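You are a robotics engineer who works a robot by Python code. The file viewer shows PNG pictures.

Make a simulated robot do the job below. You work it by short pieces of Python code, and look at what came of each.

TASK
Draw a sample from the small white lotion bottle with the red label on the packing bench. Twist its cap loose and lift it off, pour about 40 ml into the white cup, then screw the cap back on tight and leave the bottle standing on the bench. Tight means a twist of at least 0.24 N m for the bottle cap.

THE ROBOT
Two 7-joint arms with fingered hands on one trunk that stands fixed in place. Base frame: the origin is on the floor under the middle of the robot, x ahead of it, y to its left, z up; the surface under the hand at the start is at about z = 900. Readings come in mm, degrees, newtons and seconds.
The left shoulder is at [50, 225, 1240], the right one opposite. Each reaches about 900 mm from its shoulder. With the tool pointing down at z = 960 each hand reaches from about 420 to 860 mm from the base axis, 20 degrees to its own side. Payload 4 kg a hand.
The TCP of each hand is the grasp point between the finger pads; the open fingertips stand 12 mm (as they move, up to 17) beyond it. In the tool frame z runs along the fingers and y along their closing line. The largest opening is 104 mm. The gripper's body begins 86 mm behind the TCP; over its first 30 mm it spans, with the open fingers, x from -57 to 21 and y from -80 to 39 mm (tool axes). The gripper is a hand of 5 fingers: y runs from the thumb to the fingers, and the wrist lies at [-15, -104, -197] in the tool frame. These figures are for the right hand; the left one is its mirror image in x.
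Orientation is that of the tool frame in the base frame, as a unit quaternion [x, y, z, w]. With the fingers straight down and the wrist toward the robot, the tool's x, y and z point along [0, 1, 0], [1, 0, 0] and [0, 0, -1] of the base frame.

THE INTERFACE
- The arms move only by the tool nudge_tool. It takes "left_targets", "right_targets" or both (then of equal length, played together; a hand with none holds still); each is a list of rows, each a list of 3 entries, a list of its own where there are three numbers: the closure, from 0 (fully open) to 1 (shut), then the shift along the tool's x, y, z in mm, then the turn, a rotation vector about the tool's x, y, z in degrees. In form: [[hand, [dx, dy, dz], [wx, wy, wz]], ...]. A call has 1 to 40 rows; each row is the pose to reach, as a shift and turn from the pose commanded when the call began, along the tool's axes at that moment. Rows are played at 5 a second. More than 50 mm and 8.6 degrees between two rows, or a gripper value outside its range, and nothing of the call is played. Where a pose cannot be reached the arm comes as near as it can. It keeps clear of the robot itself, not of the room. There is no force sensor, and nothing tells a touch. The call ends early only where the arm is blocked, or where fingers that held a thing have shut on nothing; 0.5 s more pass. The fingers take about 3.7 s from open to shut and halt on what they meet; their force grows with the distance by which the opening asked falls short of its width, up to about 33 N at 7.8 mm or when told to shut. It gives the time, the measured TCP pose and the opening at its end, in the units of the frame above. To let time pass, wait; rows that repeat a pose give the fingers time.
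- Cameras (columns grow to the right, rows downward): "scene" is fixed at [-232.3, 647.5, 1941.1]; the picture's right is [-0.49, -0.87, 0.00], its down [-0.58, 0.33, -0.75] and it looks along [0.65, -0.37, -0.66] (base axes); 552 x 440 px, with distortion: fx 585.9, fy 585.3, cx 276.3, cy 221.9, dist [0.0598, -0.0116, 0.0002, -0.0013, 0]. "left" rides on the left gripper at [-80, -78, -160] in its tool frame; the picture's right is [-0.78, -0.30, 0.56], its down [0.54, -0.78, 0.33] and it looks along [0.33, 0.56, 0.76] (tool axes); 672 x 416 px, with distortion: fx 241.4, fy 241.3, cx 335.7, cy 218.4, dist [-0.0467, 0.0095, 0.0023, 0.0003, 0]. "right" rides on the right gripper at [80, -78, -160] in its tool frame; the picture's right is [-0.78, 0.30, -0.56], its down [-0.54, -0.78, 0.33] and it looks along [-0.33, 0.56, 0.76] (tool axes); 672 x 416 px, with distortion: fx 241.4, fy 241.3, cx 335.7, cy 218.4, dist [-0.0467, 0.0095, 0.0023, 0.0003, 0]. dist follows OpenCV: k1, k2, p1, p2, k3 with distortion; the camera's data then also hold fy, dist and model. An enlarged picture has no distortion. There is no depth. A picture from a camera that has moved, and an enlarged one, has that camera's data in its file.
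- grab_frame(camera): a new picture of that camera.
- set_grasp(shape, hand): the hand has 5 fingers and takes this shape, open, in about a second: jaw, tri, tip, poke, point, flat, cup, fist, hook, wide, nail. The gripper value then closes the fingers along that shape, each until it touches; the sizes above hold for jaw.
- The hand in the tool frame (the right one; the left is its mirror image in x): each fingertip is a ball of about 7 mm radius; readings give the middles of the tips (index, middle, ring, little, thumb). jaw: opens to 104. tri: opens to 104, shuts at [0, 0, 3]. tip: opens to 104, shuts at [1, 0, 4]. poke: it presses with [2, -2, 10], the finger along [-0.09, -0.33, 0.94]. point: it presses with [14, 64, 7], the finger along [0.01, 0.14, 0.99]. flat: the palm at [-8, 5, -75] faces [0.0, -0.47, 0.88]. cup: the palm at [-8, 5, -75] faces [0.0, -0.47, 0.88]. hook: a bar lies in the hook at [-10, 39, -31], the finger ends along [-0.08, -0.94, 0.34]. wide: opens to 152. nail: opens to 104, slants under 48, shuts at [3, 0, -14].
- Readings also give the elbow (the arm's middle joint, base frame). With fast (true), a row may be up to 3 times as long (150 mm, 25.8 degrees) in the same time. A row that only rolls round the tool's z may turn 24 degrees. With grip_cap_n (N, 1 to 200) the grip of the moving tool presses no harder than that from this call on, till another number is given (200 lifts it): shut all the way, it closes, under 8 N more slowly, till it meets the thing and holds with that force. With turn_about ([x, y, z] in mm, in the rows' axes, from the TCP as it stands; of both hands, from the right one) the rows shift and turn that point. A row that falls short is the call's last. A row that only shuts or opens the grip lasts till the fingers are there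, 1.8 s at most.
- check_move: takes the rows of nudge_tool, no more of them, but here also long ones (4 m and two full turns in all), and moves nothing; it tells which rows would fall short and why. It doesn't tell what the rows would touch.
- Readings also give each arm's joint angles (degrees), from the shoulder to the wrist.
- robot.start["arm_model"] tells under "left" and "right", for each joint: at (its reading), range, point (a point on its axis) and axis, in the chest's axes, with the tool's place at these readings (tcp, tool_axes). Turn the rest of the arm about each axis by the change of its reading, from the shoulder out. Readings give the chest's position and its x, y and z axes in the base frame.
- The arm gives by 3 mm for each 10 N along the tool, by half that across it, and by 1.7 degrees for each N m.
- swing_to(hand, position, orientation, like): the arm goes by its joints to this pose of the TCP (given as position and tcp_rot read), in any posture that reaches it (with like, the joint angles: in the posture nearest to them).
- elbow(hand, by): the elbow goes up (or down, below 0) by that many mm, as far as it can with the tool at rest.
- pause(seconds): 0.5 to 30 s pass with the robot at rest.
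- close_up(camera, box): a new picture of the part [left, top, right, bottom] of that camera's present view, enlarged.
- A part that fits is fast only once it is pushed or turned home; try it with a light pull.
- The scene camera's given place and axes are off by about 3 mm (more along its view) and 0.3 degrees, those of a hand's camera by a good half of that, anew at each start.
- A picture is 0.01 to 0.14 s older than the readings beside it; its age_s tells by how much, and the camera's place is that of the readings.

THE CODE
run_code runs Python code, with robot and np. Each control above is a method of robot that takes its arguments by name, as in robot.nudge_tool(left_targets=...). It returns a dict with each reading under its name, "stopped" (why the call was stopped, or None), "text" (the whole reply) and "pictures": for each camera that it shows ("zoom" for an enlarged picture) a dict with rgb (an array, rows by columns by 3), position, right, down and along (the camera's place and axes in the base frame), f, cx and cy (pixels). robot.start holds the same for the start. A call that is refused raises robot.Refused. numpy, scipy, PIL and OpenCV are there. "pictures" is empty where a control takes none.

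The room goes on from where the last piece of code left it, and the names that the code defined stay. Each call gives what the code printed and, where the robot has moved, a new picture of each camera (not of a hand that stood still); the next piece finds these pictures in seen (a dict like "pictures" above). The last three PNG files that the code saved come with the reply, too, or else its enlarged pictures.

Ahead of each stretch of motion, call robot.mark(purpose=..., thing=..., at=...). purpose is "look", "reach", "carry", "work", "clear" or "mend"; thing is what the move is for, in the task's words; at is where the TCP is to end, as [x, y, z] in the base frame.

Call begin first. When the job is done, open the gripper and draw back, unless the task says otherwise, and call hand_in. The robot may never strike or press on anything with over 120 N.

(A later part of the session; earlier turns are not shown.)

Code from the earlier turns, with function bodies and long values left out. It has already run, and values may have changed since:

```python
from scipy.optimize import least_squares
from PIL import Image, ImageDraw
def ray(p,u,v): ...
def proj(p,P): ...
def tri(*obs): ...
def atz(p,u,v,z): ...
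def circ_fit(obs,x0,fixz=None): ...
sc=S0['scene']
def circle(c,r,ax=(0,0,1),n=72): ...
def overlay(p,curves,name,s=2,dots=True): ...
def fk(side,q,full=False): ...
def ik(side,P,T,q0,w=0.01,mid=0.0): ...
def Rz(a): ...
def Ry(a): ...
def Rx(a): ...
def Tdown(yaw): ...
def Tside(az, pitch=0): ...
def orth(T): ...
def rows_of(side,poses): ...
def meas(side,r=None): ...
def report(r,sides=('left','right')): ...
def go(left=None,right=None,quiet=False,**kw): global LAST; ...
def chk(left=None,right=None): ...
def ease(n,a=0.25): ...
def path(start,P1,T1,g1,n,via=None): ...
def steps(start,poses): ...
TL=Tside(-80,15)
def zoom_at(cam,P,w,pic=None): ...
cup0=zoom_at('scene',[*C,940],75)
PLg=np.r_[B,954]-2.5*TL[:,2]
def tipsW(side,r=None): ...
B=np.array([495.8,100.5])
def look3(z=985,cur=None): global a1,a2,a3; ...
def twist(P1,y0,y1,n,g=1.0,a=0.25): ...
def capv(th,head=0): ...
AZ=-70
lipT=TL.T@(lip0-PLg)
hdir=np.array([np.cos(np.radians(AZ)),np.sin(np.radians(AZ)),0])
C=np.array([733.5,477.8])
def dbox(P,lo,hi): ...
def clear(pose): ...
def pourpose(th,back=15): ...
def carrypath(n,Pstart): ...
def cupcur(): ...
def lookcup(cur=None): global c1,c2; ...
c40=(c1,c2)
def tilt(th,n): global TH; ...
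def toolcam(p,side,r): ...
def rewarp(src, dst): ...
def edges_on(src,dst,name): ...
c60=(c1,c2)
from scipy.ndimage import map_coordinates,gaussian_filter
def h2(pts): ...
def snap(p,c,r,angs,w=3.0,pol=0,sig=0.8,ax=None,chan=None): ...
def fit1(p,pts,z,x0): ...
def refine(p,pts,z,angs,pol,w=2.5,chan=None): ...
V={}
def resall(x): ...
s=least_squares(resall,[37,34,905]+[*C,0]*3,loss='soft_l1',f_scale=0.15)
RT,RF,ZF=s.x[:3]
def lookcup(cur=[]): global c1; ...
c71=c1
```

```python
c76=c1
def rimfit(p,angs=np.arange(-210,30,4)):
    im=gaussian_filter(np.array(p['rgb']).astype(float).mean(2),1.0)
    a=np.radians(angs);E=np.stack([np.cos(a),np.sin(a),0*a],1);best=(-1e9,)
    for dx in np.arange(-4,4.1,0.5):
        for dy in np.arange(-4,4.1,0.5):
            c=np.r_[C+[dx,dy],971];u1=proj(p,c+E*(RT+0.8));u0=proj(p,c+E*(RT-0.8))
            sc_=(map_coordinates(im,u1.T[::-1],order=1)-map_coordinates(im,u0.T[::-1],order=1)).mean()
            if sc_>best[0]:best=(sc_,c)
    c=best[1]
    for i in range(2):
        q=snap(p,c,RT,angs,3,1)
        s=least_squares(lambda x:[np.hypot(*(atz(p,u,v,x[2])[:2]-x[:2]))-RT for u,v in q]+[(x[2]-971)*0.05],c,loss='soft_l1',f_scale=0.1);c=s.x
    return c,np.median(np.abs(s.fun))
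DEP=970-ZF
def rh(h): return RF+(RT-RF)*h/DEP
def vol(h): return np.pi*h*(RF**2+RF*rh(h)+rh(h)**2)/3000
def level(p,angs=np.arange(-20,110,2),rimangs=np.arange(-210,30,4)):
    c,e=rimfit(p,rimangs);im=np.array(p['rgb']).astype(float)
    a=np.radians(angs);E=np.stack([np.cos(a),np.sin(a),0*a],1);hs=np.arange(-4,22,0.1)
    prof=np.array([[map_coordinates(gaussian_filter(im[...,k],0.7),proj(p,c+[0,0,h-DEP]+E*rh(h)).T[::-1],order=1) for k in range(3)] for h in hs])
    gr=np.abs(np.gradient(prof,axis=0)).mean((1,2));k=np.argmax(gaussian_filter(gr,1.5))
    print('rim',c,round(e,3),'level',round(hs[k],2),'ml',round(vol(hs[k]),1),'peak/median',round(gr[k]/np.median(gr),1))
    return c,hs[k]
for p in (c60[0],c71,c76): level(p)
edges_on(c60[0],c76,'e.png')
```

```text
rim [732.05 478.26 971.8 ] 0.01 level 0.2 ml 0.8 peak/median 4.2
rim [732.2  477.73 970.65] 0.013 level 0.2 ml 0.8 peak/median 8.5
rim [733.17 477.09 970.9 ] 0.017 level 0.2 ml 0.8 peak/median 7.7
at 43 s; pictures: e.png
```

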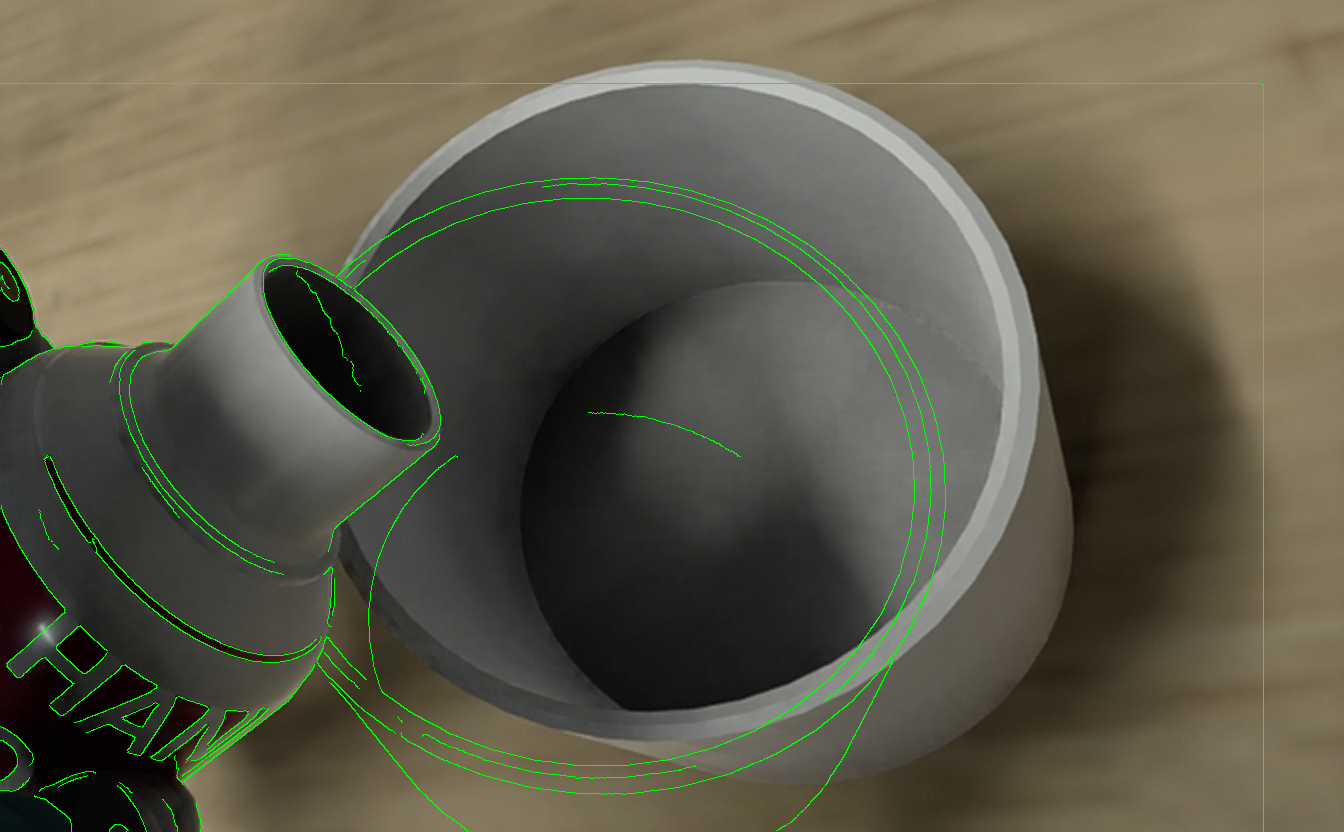

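```python
DEP-=0.2
r=tilt(81,5)
lookcup()
```

```text
t 44.7 stopped None
left [ 711.2  539.2 1002.6] dP [-0.18 -0.85  1.08] dR [ 0.11 -0.06  0.23] gap 30.7 q [63.9, 43.2, -37.3, 51.7, 38.2, -68.2, 14.8]
   tips [[-6.8, 25.9, 3.9], [10.0, 25.0, 4.1], [24.4, -4.2, -66.0], [37.6, -5.2, -70.4], [-0.9, -26.7, 3.5]]
at 45 s; pictures: scene, left, c1.png
```

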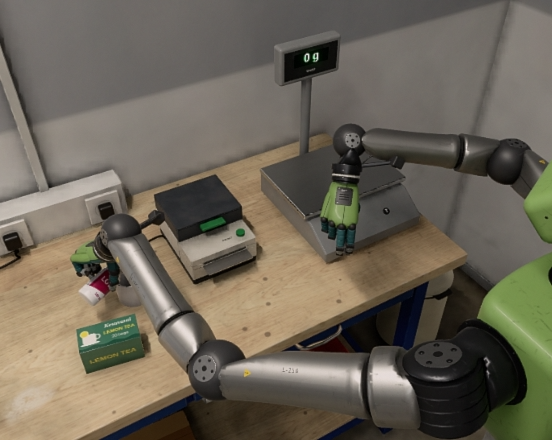

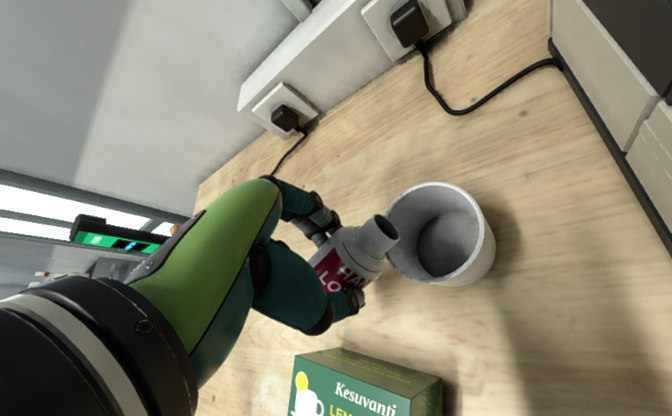

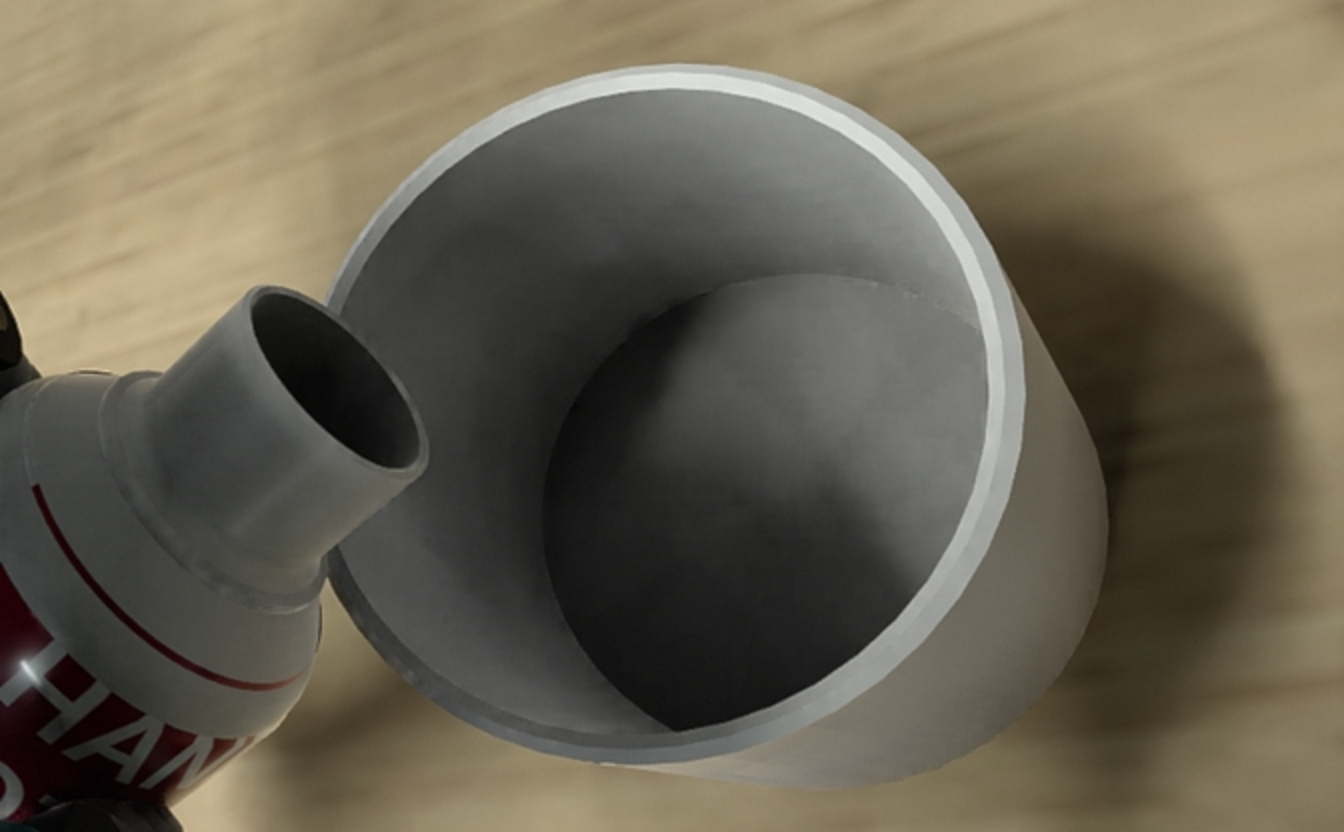

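```python
c81=c1;level(c81)
r=tilt(85,4)
lookcup()
```

```text
rim [731.99 477.94 971.14] 0.019 level 0.1 ml 0.4 peak/median 7.3
t 46.2 stopped None
left [ 712.3  538.9 1002.6] dP [ 0.71 -0.58 -0.87] dR [ 0.07 -0.12  0.18] gap 30.7 q [64.5, 42.7, -39.1, 52.5, 35.2, -69.4, 15.6]
   tips [[-6.8, 25.9, 3.9], [10.0, 25.0, 4.1], [24.4, -4.2, -66.0], [37.6, -5.2, -70.4], [-0.9, -26.7, 3.5]]
at 46 s; pictures: scene, left, c1.png
```

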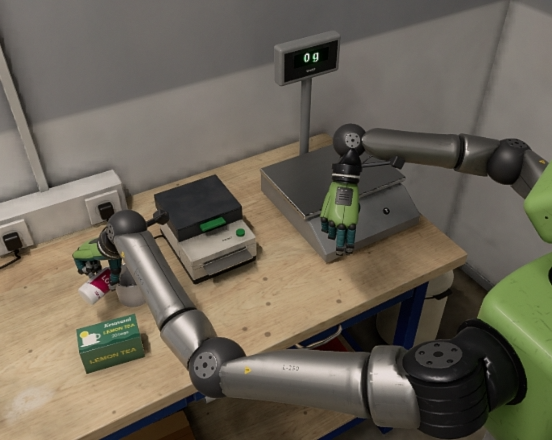

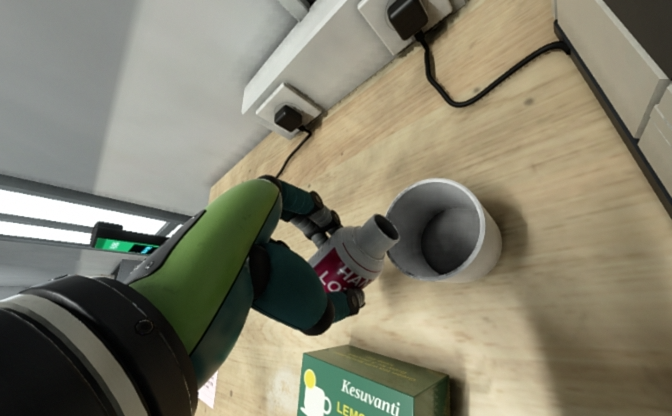

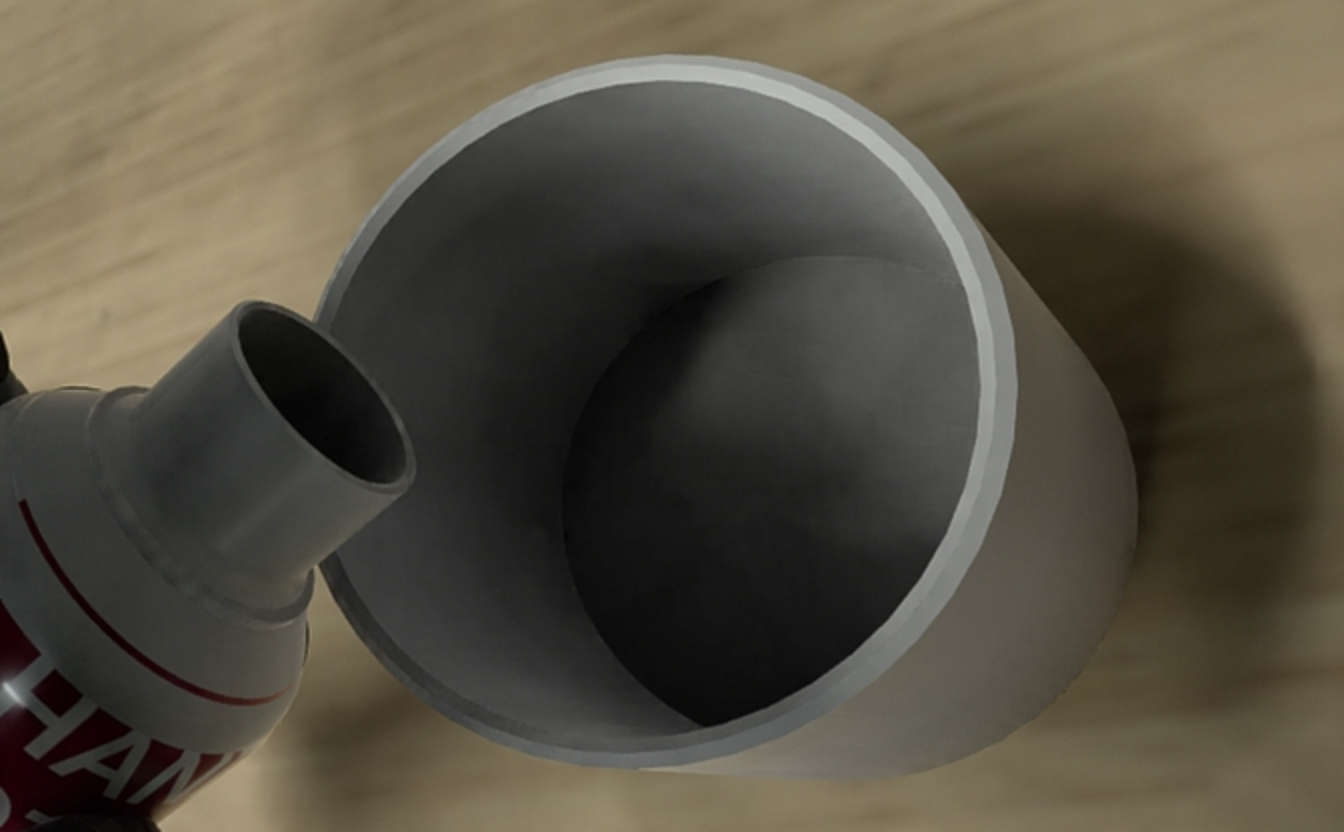

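```python
c85=c1;level(c85)
r=robot.pause(seconds=2);LAST=r
lookcup();level(c1)
P,T=meas('left')
def bcur(P,T,dC=[0,0,0]):
    return [(circle([*B,z],rr,n=36)-PLg)@TL@T.T+P+dC for z,rr in [(901,22),(974,23),(1004,12.4)]]
s1=zoom_at('scene',P+[0,0,-20],110);overlay(s1,bcur(P,T,[1.5,2.5,0]),'s1.png')
m1=zoom_at('left',P+T@lipT,112)
im=np.array(m1['rgb']).astype(float);Image.fromarray((255*(im/255)**0.5).astype(np.uint8)).save('m1.png')
```

```text
rim [732.24 477.58 971.85] 0.024 level -0.1 ml -0.4 peak/median 7.4
rim [732.23 477.48 971.95] 0.016 level -0.2 ml -0.8 peak/median 7.4
at 49 s; pictures: scene, c1.png, s1.png, m1.png
```

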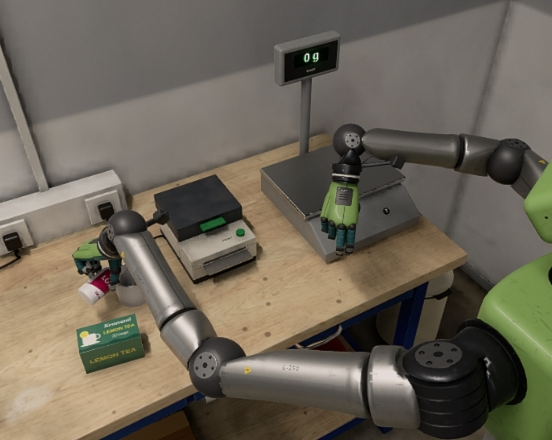

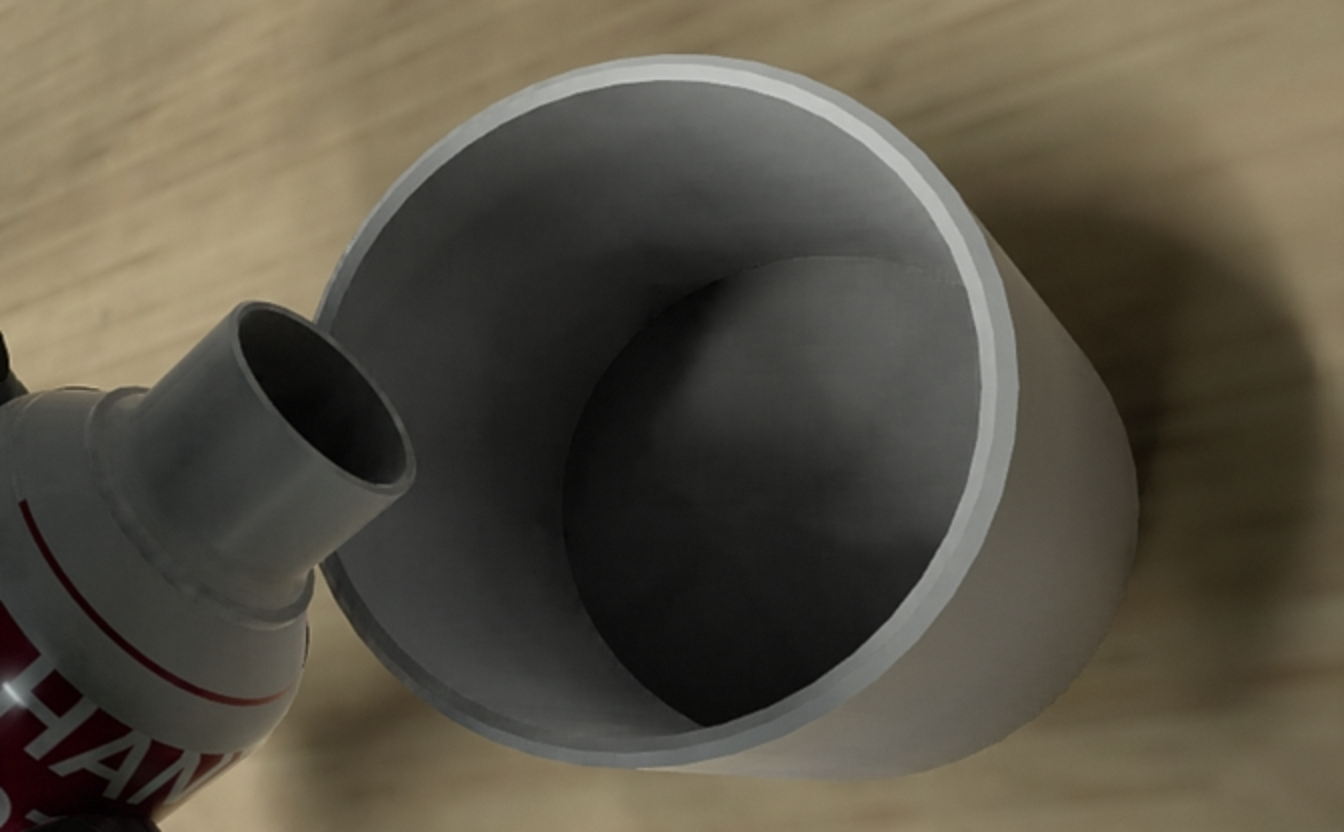

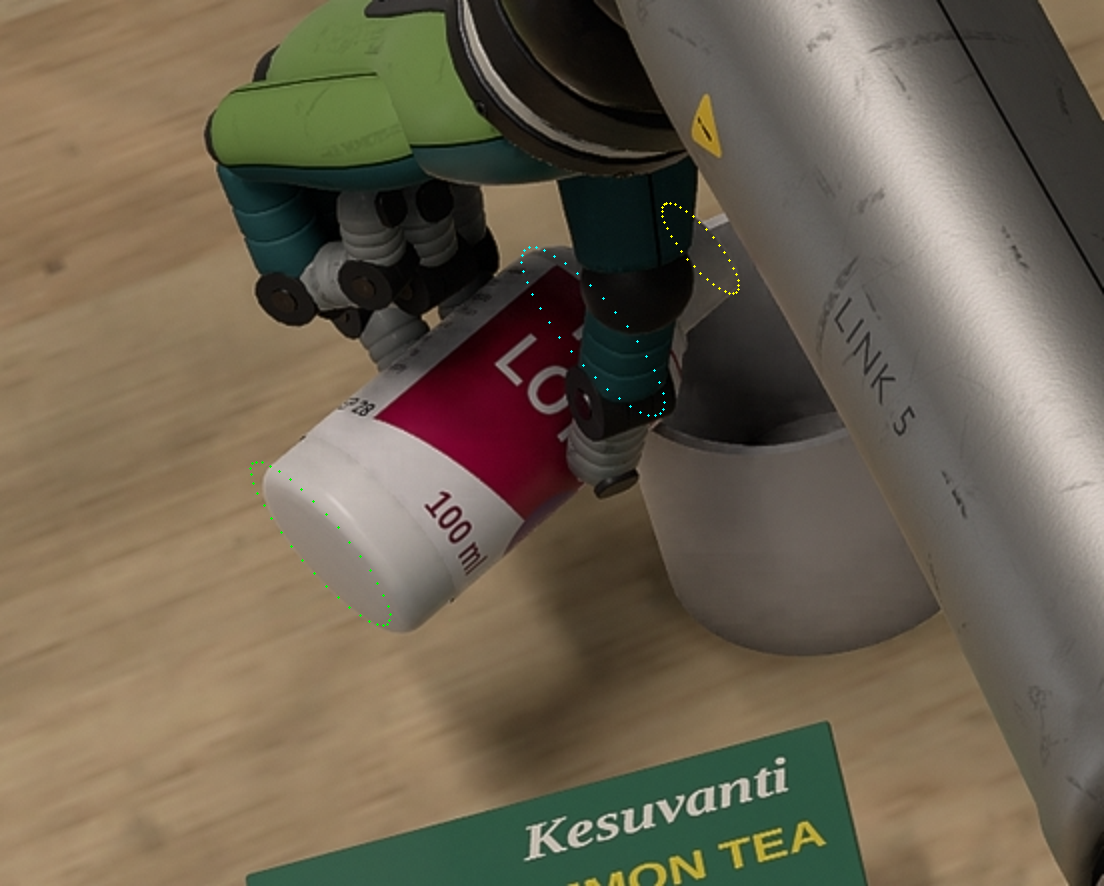

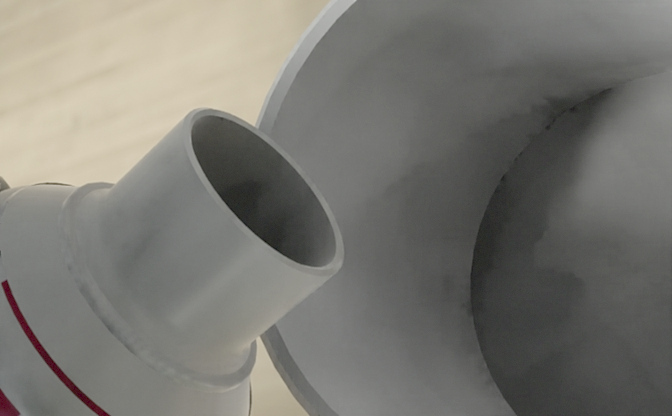

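```python
for th in range(90,135,10): print(th,pourpose(th)[0],clear(pourpose(th)),pourpose(th)[0]+pourpose(th)[1]@[-80,-78,-160])
chk([pourpose(t) for t in range(90,135,5)])
r=tilt(90,4)
lookcup()
```

```text
90 [ 711.97  538.45 1005.83] [ 11.  40. 138.  80.  27.  40. 128.  91.] [ 679.27  400.24 1139.67]
100 [ 713.11  535.32 1014.17] [ 16.  51. 135.  86.  32.  47. 116.  97.] [ 687.74  376.97 1125.37]
110 [ 714.72  530.88 1021.81] [ 20.  64. 132.  91.  36.  51. 101. 103.] [ 695.23  356.39 1106.99]
120 [ 716.77  525.27 1028.52] [ 25.  70. 129.  91.  40.  55.  84. 109.] [ 701.51  339.12 1085.09]
130 [ 719.18  518.64 1034.08] [ 29.  73. 126.  91.  44.  60.  65. 114.] [ 706.4   325.68 1060.32]
every row is in reach
left fingertips at the last pose, as now bent (base frame): [[744.0, 527.0, 1026.0], [740.0, 536.0, 1040.0], [729.0, 481.0, 1092.0], [727.0, 482.0, 1105.0], [693.0, 511.0, 1031.0]]
t 49.7 stopped None
left [ 711.9  538.7 1006.6] dP [-0.07  0.25  0.77] dR [-0.27 -0.25  0.26] gap 30.7 q [65.4, 41.9, -41.4, 52.9, 31.4, -70.9, 16.2]
   tips [[-6.8, 25.9, 3.9], [10.0, 25.0, 4.1], [24.4, -4.2, -66.0], [37.6, -5.2, -70.4], [-0.9, -26.7, 3.5]]
at 50 s; pictures: scene, left, c1.png
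```

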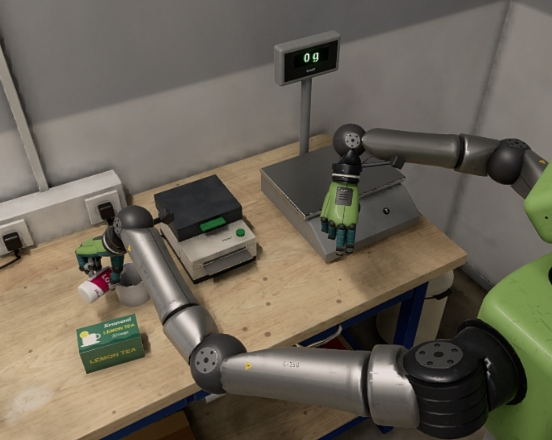

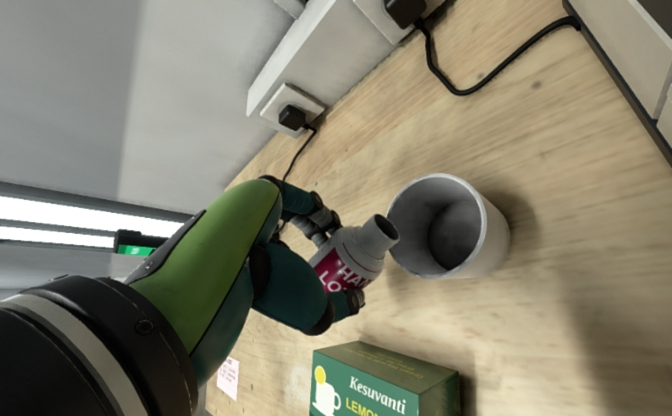

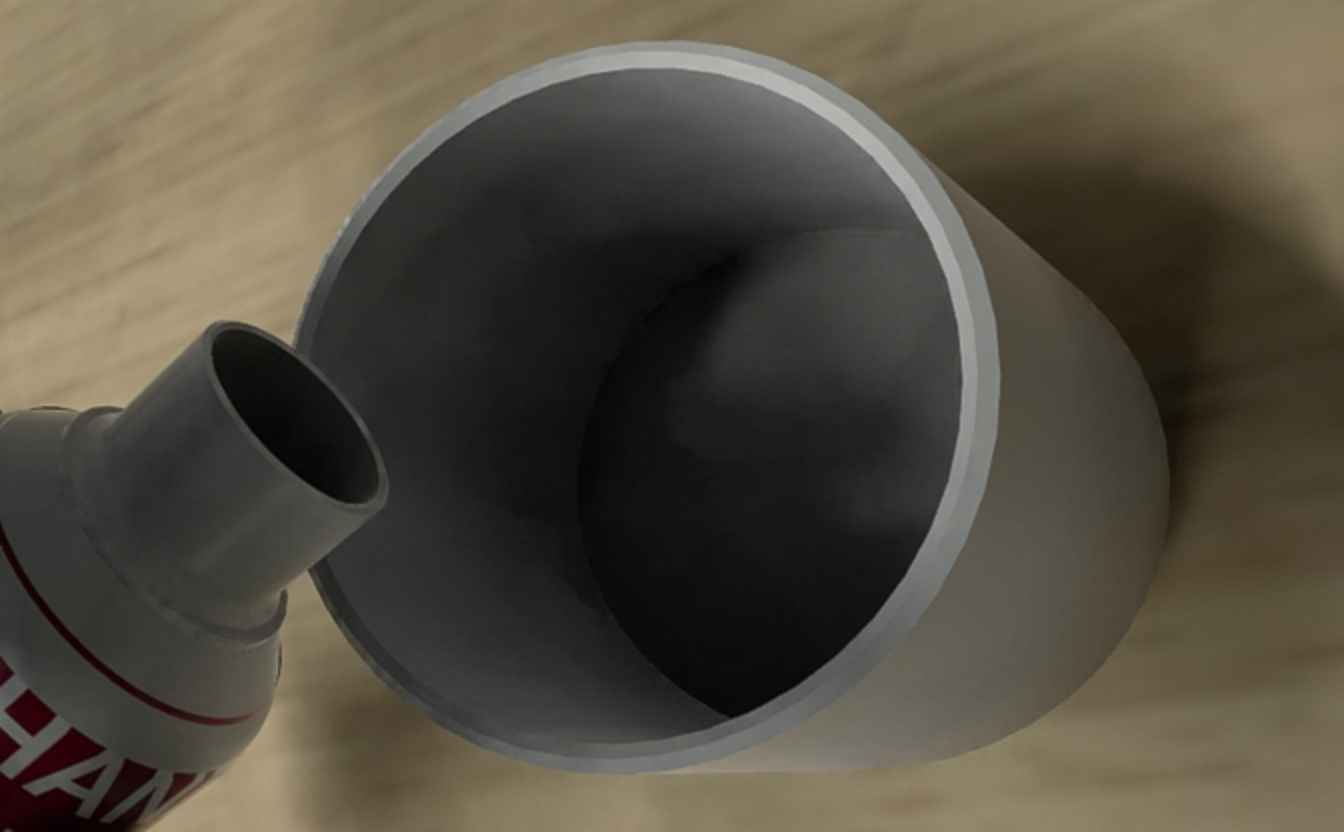

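```python
c90=c1
r=tilt(95,4)
lookcup()
```

```text
t 51.4 stopped None
left [ 712.8  537.1 1009.8] dP [ 0.32  0.04 -0.27] dR [0.23 0.21 0.12] gap 30.7 q [66.7, 40.7, -44.0, 52.8, 27.3, -72.9, 16.5]
   tips [[-6.8, 25.9, 3.9], [10.0, 25.0, 4.1], [24.4, -4.2, -66.0], [37.6, -5.2, -70.4], [-0.9, -26.7, 3.5]]
at 51 s; pictures: scene, left, c1.png
```

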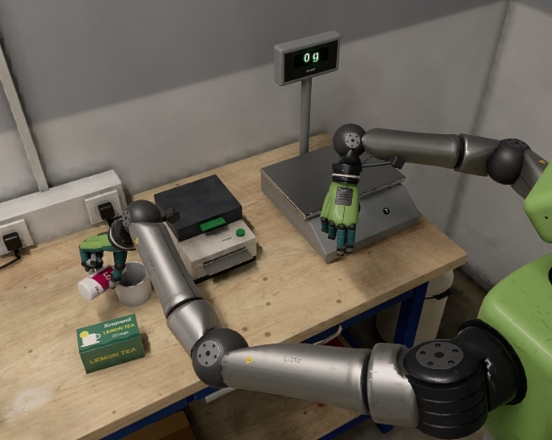

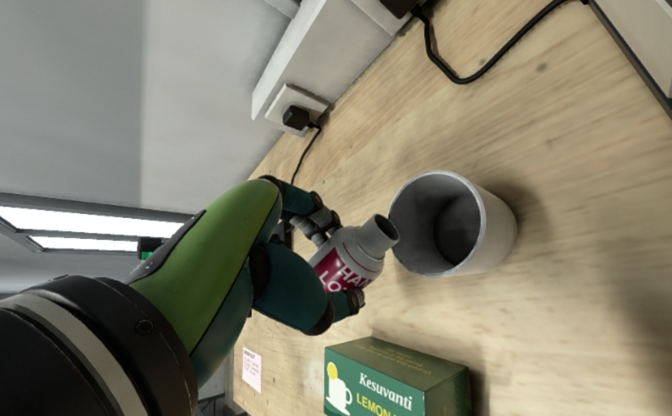

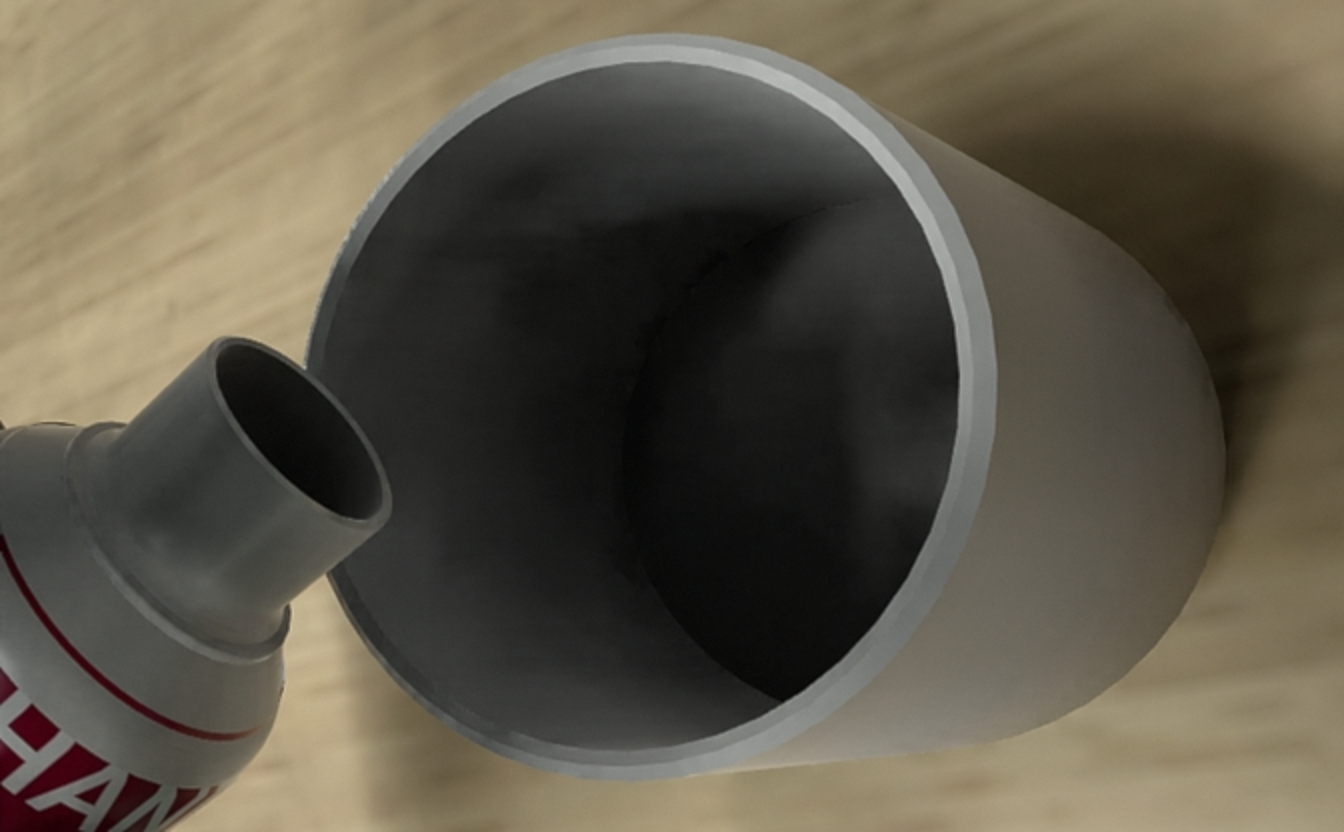

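```python
c95=c1;level(c95,np.arange(10,120,2))
def gam(p,name,s=2,g=0.6):
    im=np.array(p['rgb']).astype(float);Image.fromarray((255*(im/255)**g).astype(np.uint8)).resize((im.shape[1]*s,im.shape[0]*s),Image.BICUBIC).save(name)
def lookcup():
    global c1,c2
    c1=zoom_at('left',[*C,955],190);c2=zoom_at('scene',[*C,960],80,sc)
    gam(c1,'c1.png');gam(c2,'c2.png',1)
r=tilt(100,4)
lookcup()
```

```text
rim [733.32 476.77 971.41] 0.013 level -0.5 ml -1.9 peak/median 4.2
t 53.1 stopped None
left [ 714.4  535.9 1013.9] dP [ 1.29  0.58 -0.27] dR [-0.12  0.37 -0.32] gap 30.7 q [67.7, 39.5, -46.3, 52.5, 23.9, -74.3, 16.1]
   tips [[-6.8, 25.9, 3.9], [10.0, 25.0, 4.1], [24.4, -4.2, -66.0], [37.6, -5.2, -70.4], [-0.9, -26.7, 3.5]]
at 53 s; pictures: scene, left, c1.png, c2.png
```

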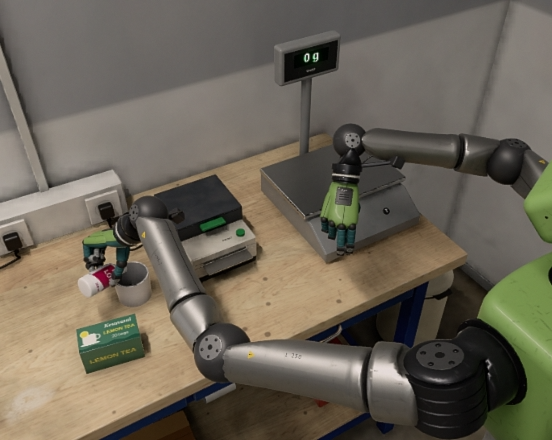

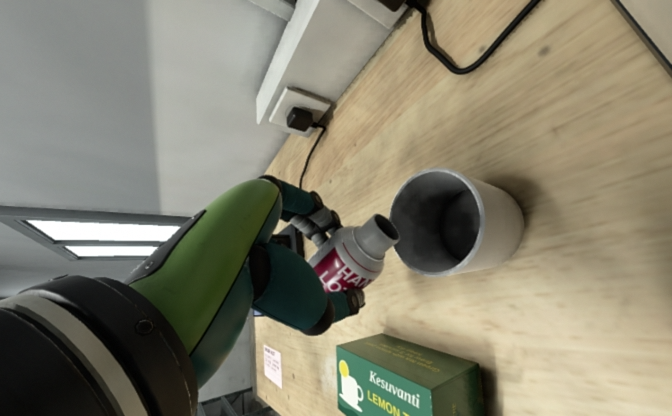

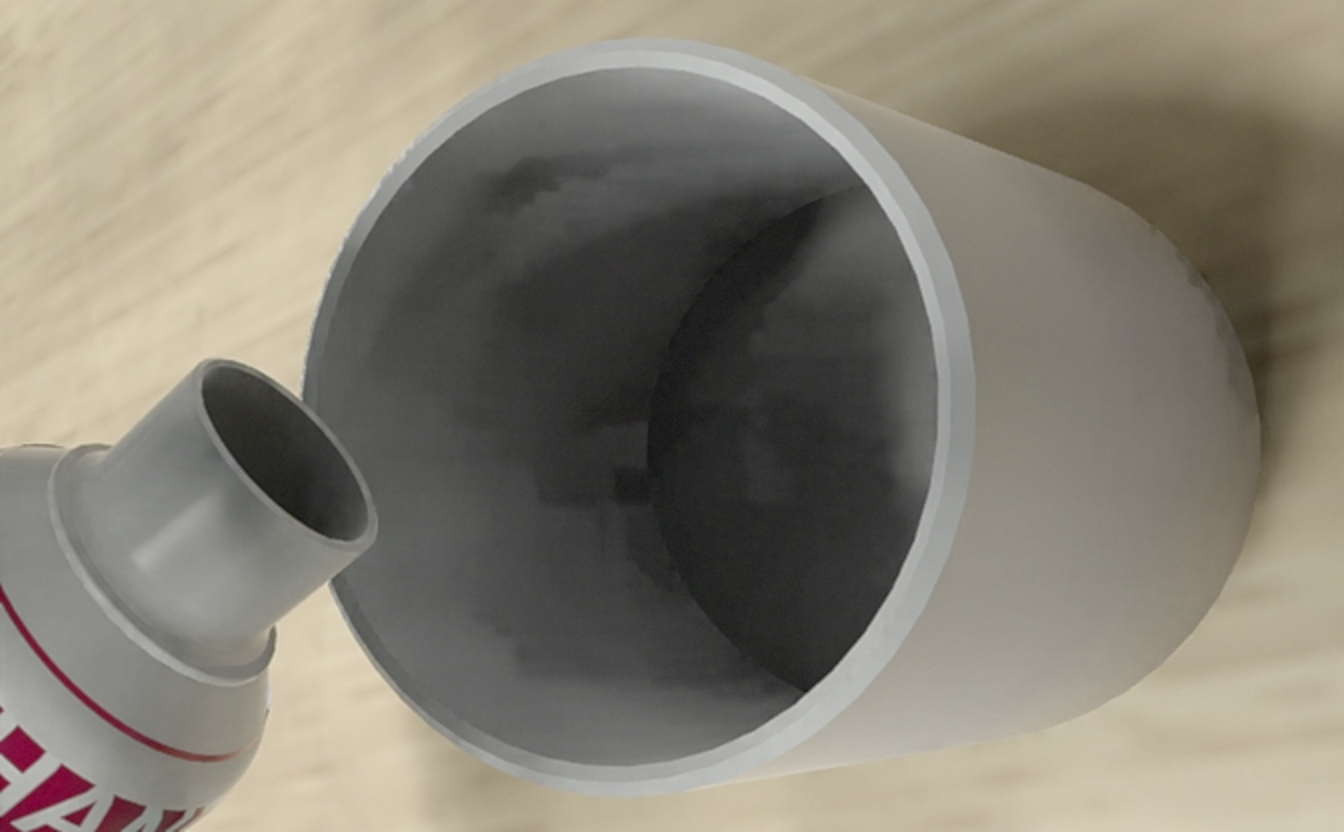

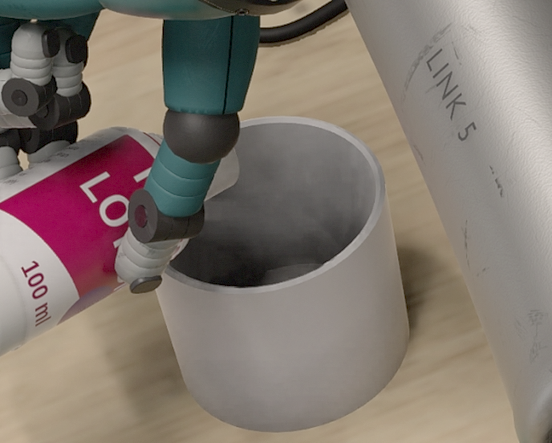

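```python
c100=(c1,c2)
r=tilt(105,4)
lookcup()
```

```text
t 54.2 stopped None
left [ 713.6  532.1 1018.8] dP [-0.26 -1.16  0.71] dR [-0.1   0.25 -0.21] gap 30.7 q [69.1, 38.8, -50.4, 52.8, 21.4, -75.7, 17.0]
   tips [[-6.8, 25.9, 3.9], [10.0, 25.0, 4.1], [24.4, -4.2, -66.0], [37.6, -5.2, -70.4], [-0.9, -26.7, 3.5]]
at 54 s; pictures: scene, left, c1.png, c2.png
```

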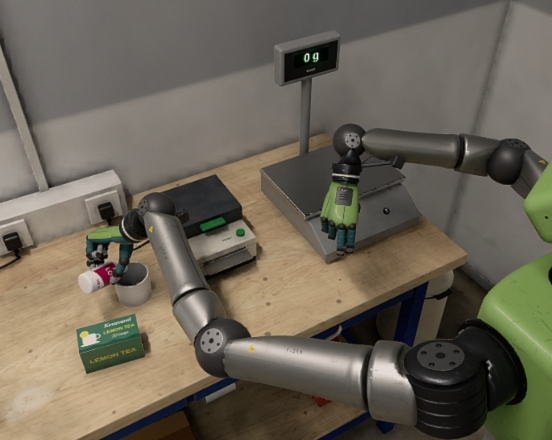

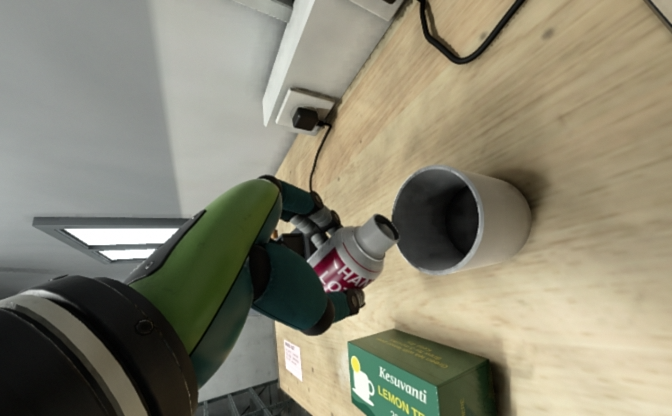

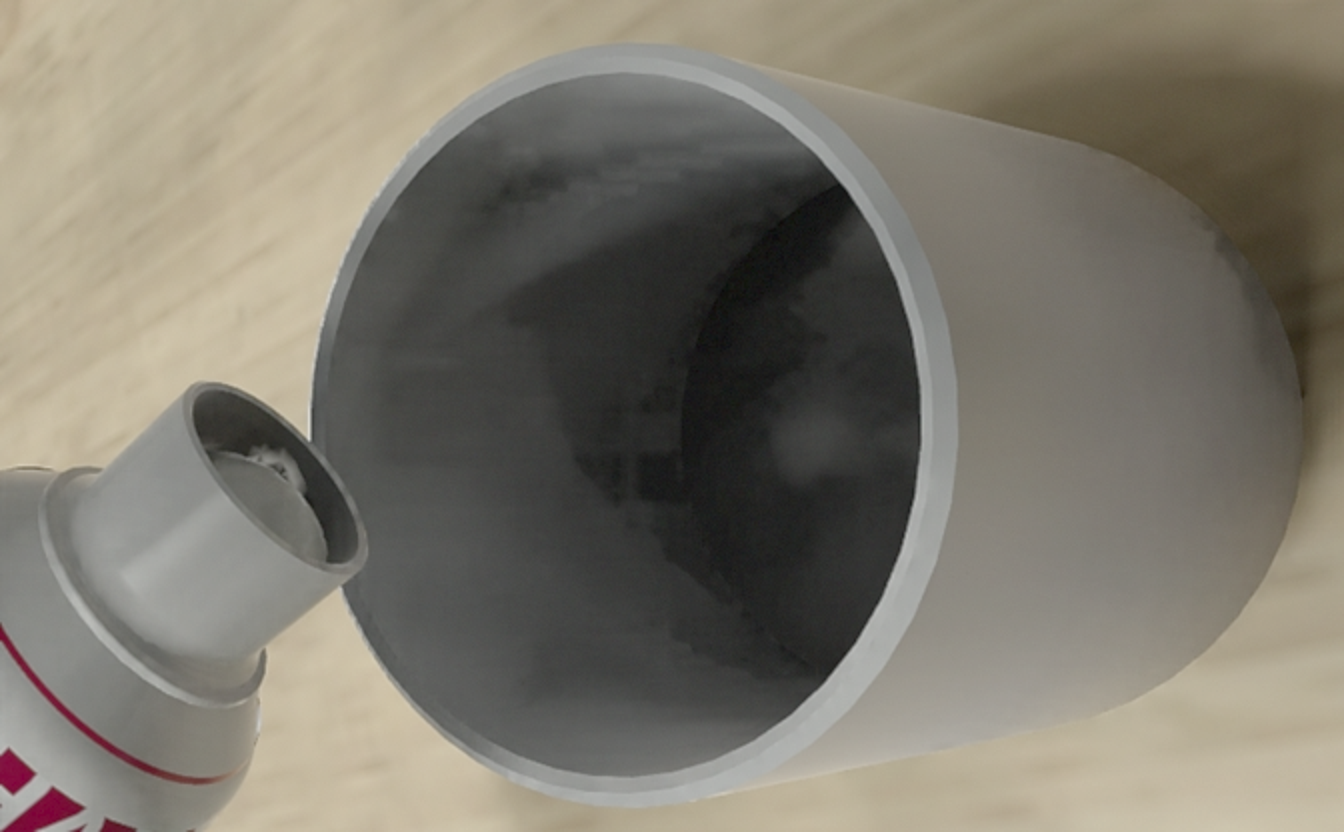

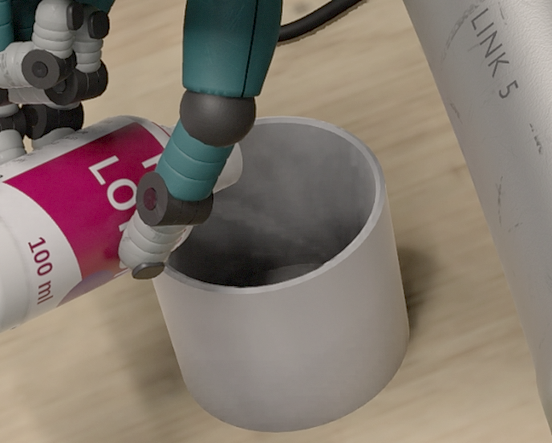

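```python
c105=(c1,c2)
r=robot.pause(seconds=0.5);LAST=r;print(r['t'])
lookcup()
P,T=meas('left')
m1=zoom_at('left',P+T@lipT,112);gam(m1,'m1.png',1)
```

```text
55.8
at 56 s; pictures: scene, c1.png, c2.png, m1.png
```

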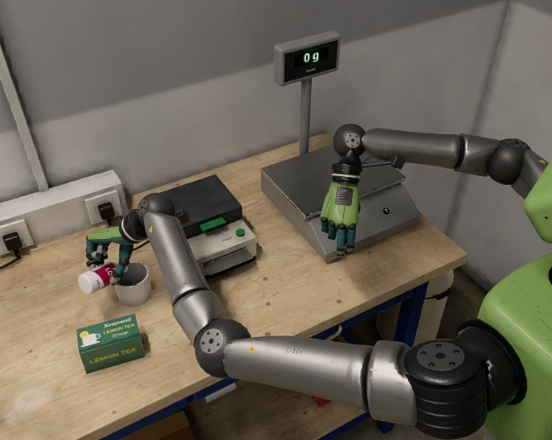

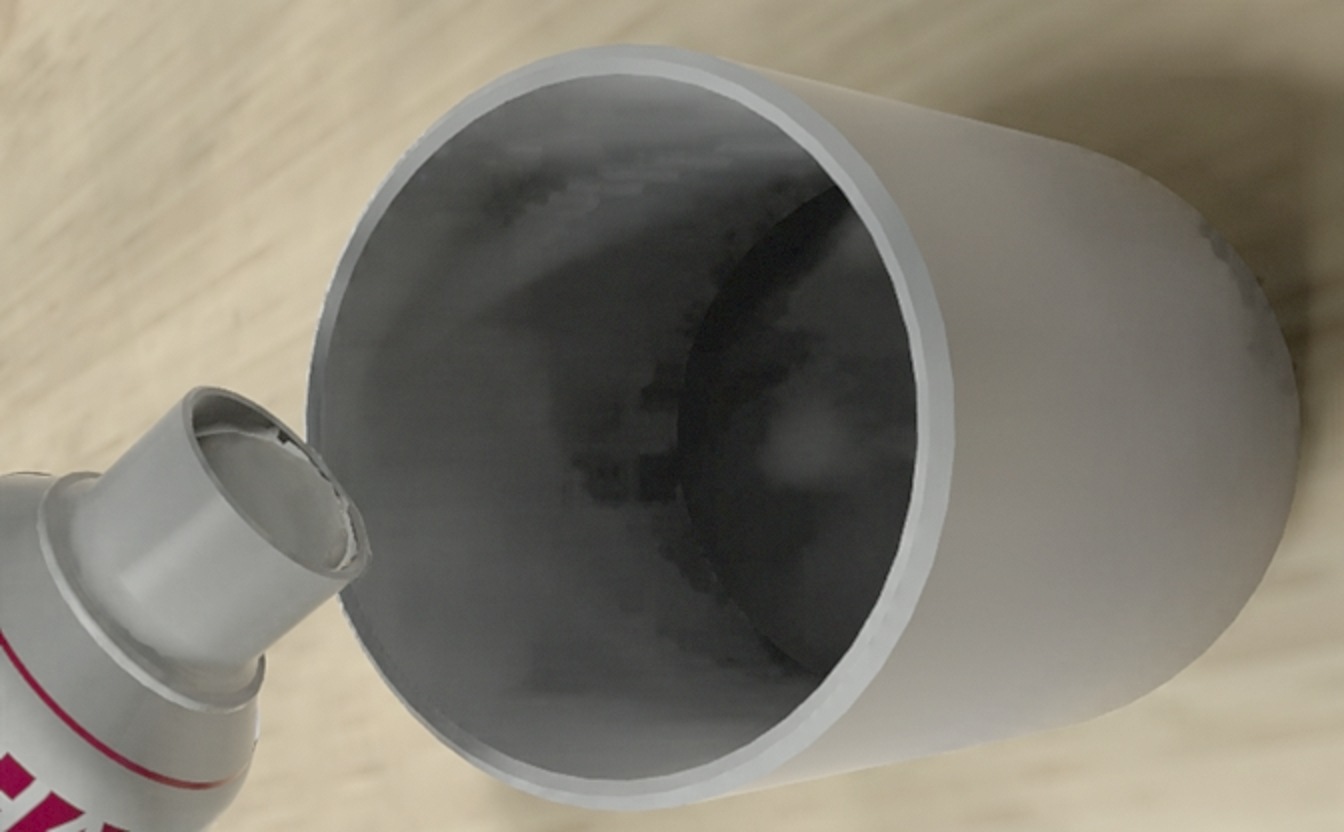

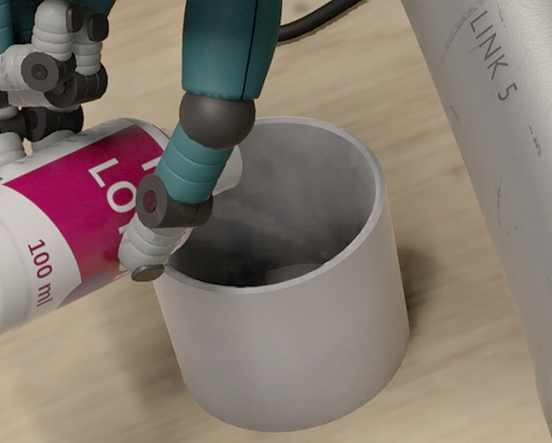

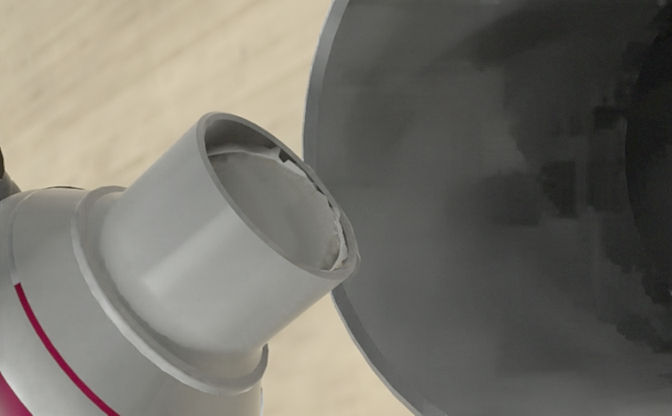

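```python
r=robot.pause(seconds=2);LAST=r;print(r['t'])
lookcup()
```

```text
57.8
at 58 s; pictures: scene, c1.png, c2.png
```

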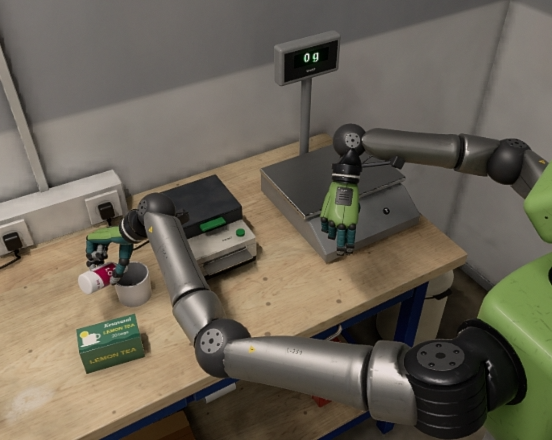

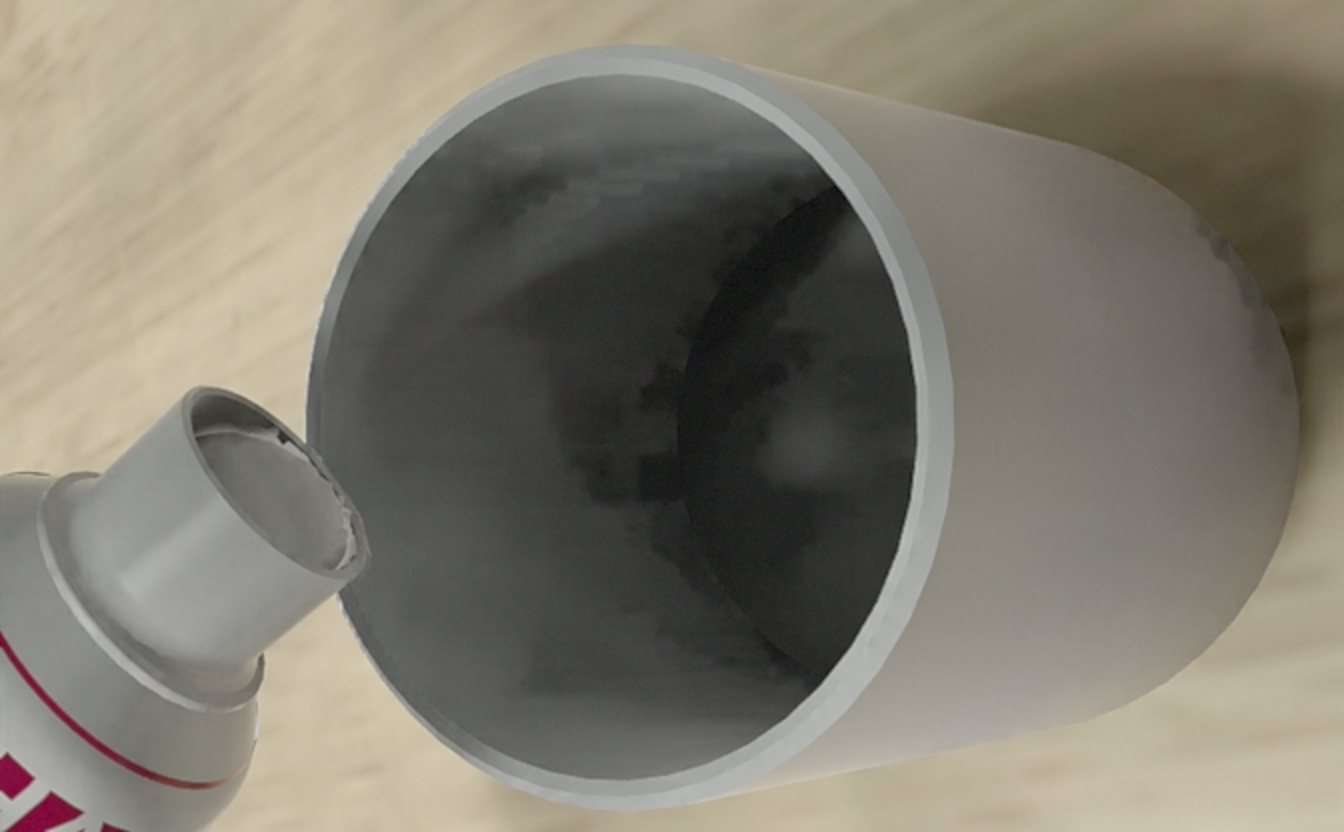

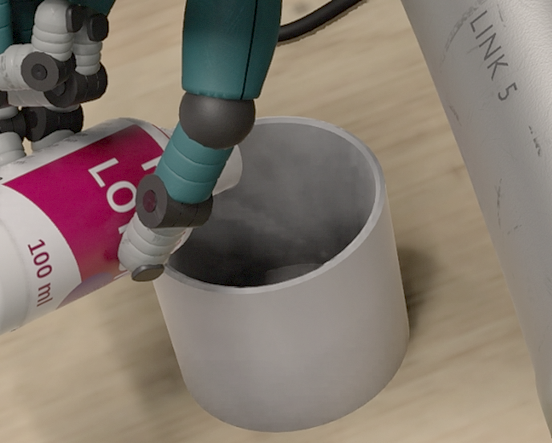

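```python
c105b=(c1,c2)
def pourpose(th):
    back=np.interp(th,[105,111],[15,11])
    zl=np.interp(th,[30,40,50,60,70,80,90],[1046,1031,1018,1008,1001,995,991])
    T=Tside(AZ,15+th);L=np.r_[C,zl]-back*hdir
    return (L-T@lipT,T,1.0)
r=tilt(111,6)
lookcup()
```

```text
t 59.3 stopped None
left [ 716.5  527.5 1022. ] dP [ 0.22  0.89 -0.53] dR [ 0.15 -0.21 -0.3 ] gap 30.7 q [69.8, 36.9, -53.4, 52.4, 16.7, -77.5, 17.5]
   tips [[-6.8, 25.9, 3.9], [10.0, 25.0, 4.1], [24.4, -4.2, -66.0], [37.6, -5.2, -70.4], [-0.9, -26.7, 3.5]]
at 59 s; pictures: scene, left, c1.png, c2.png
```

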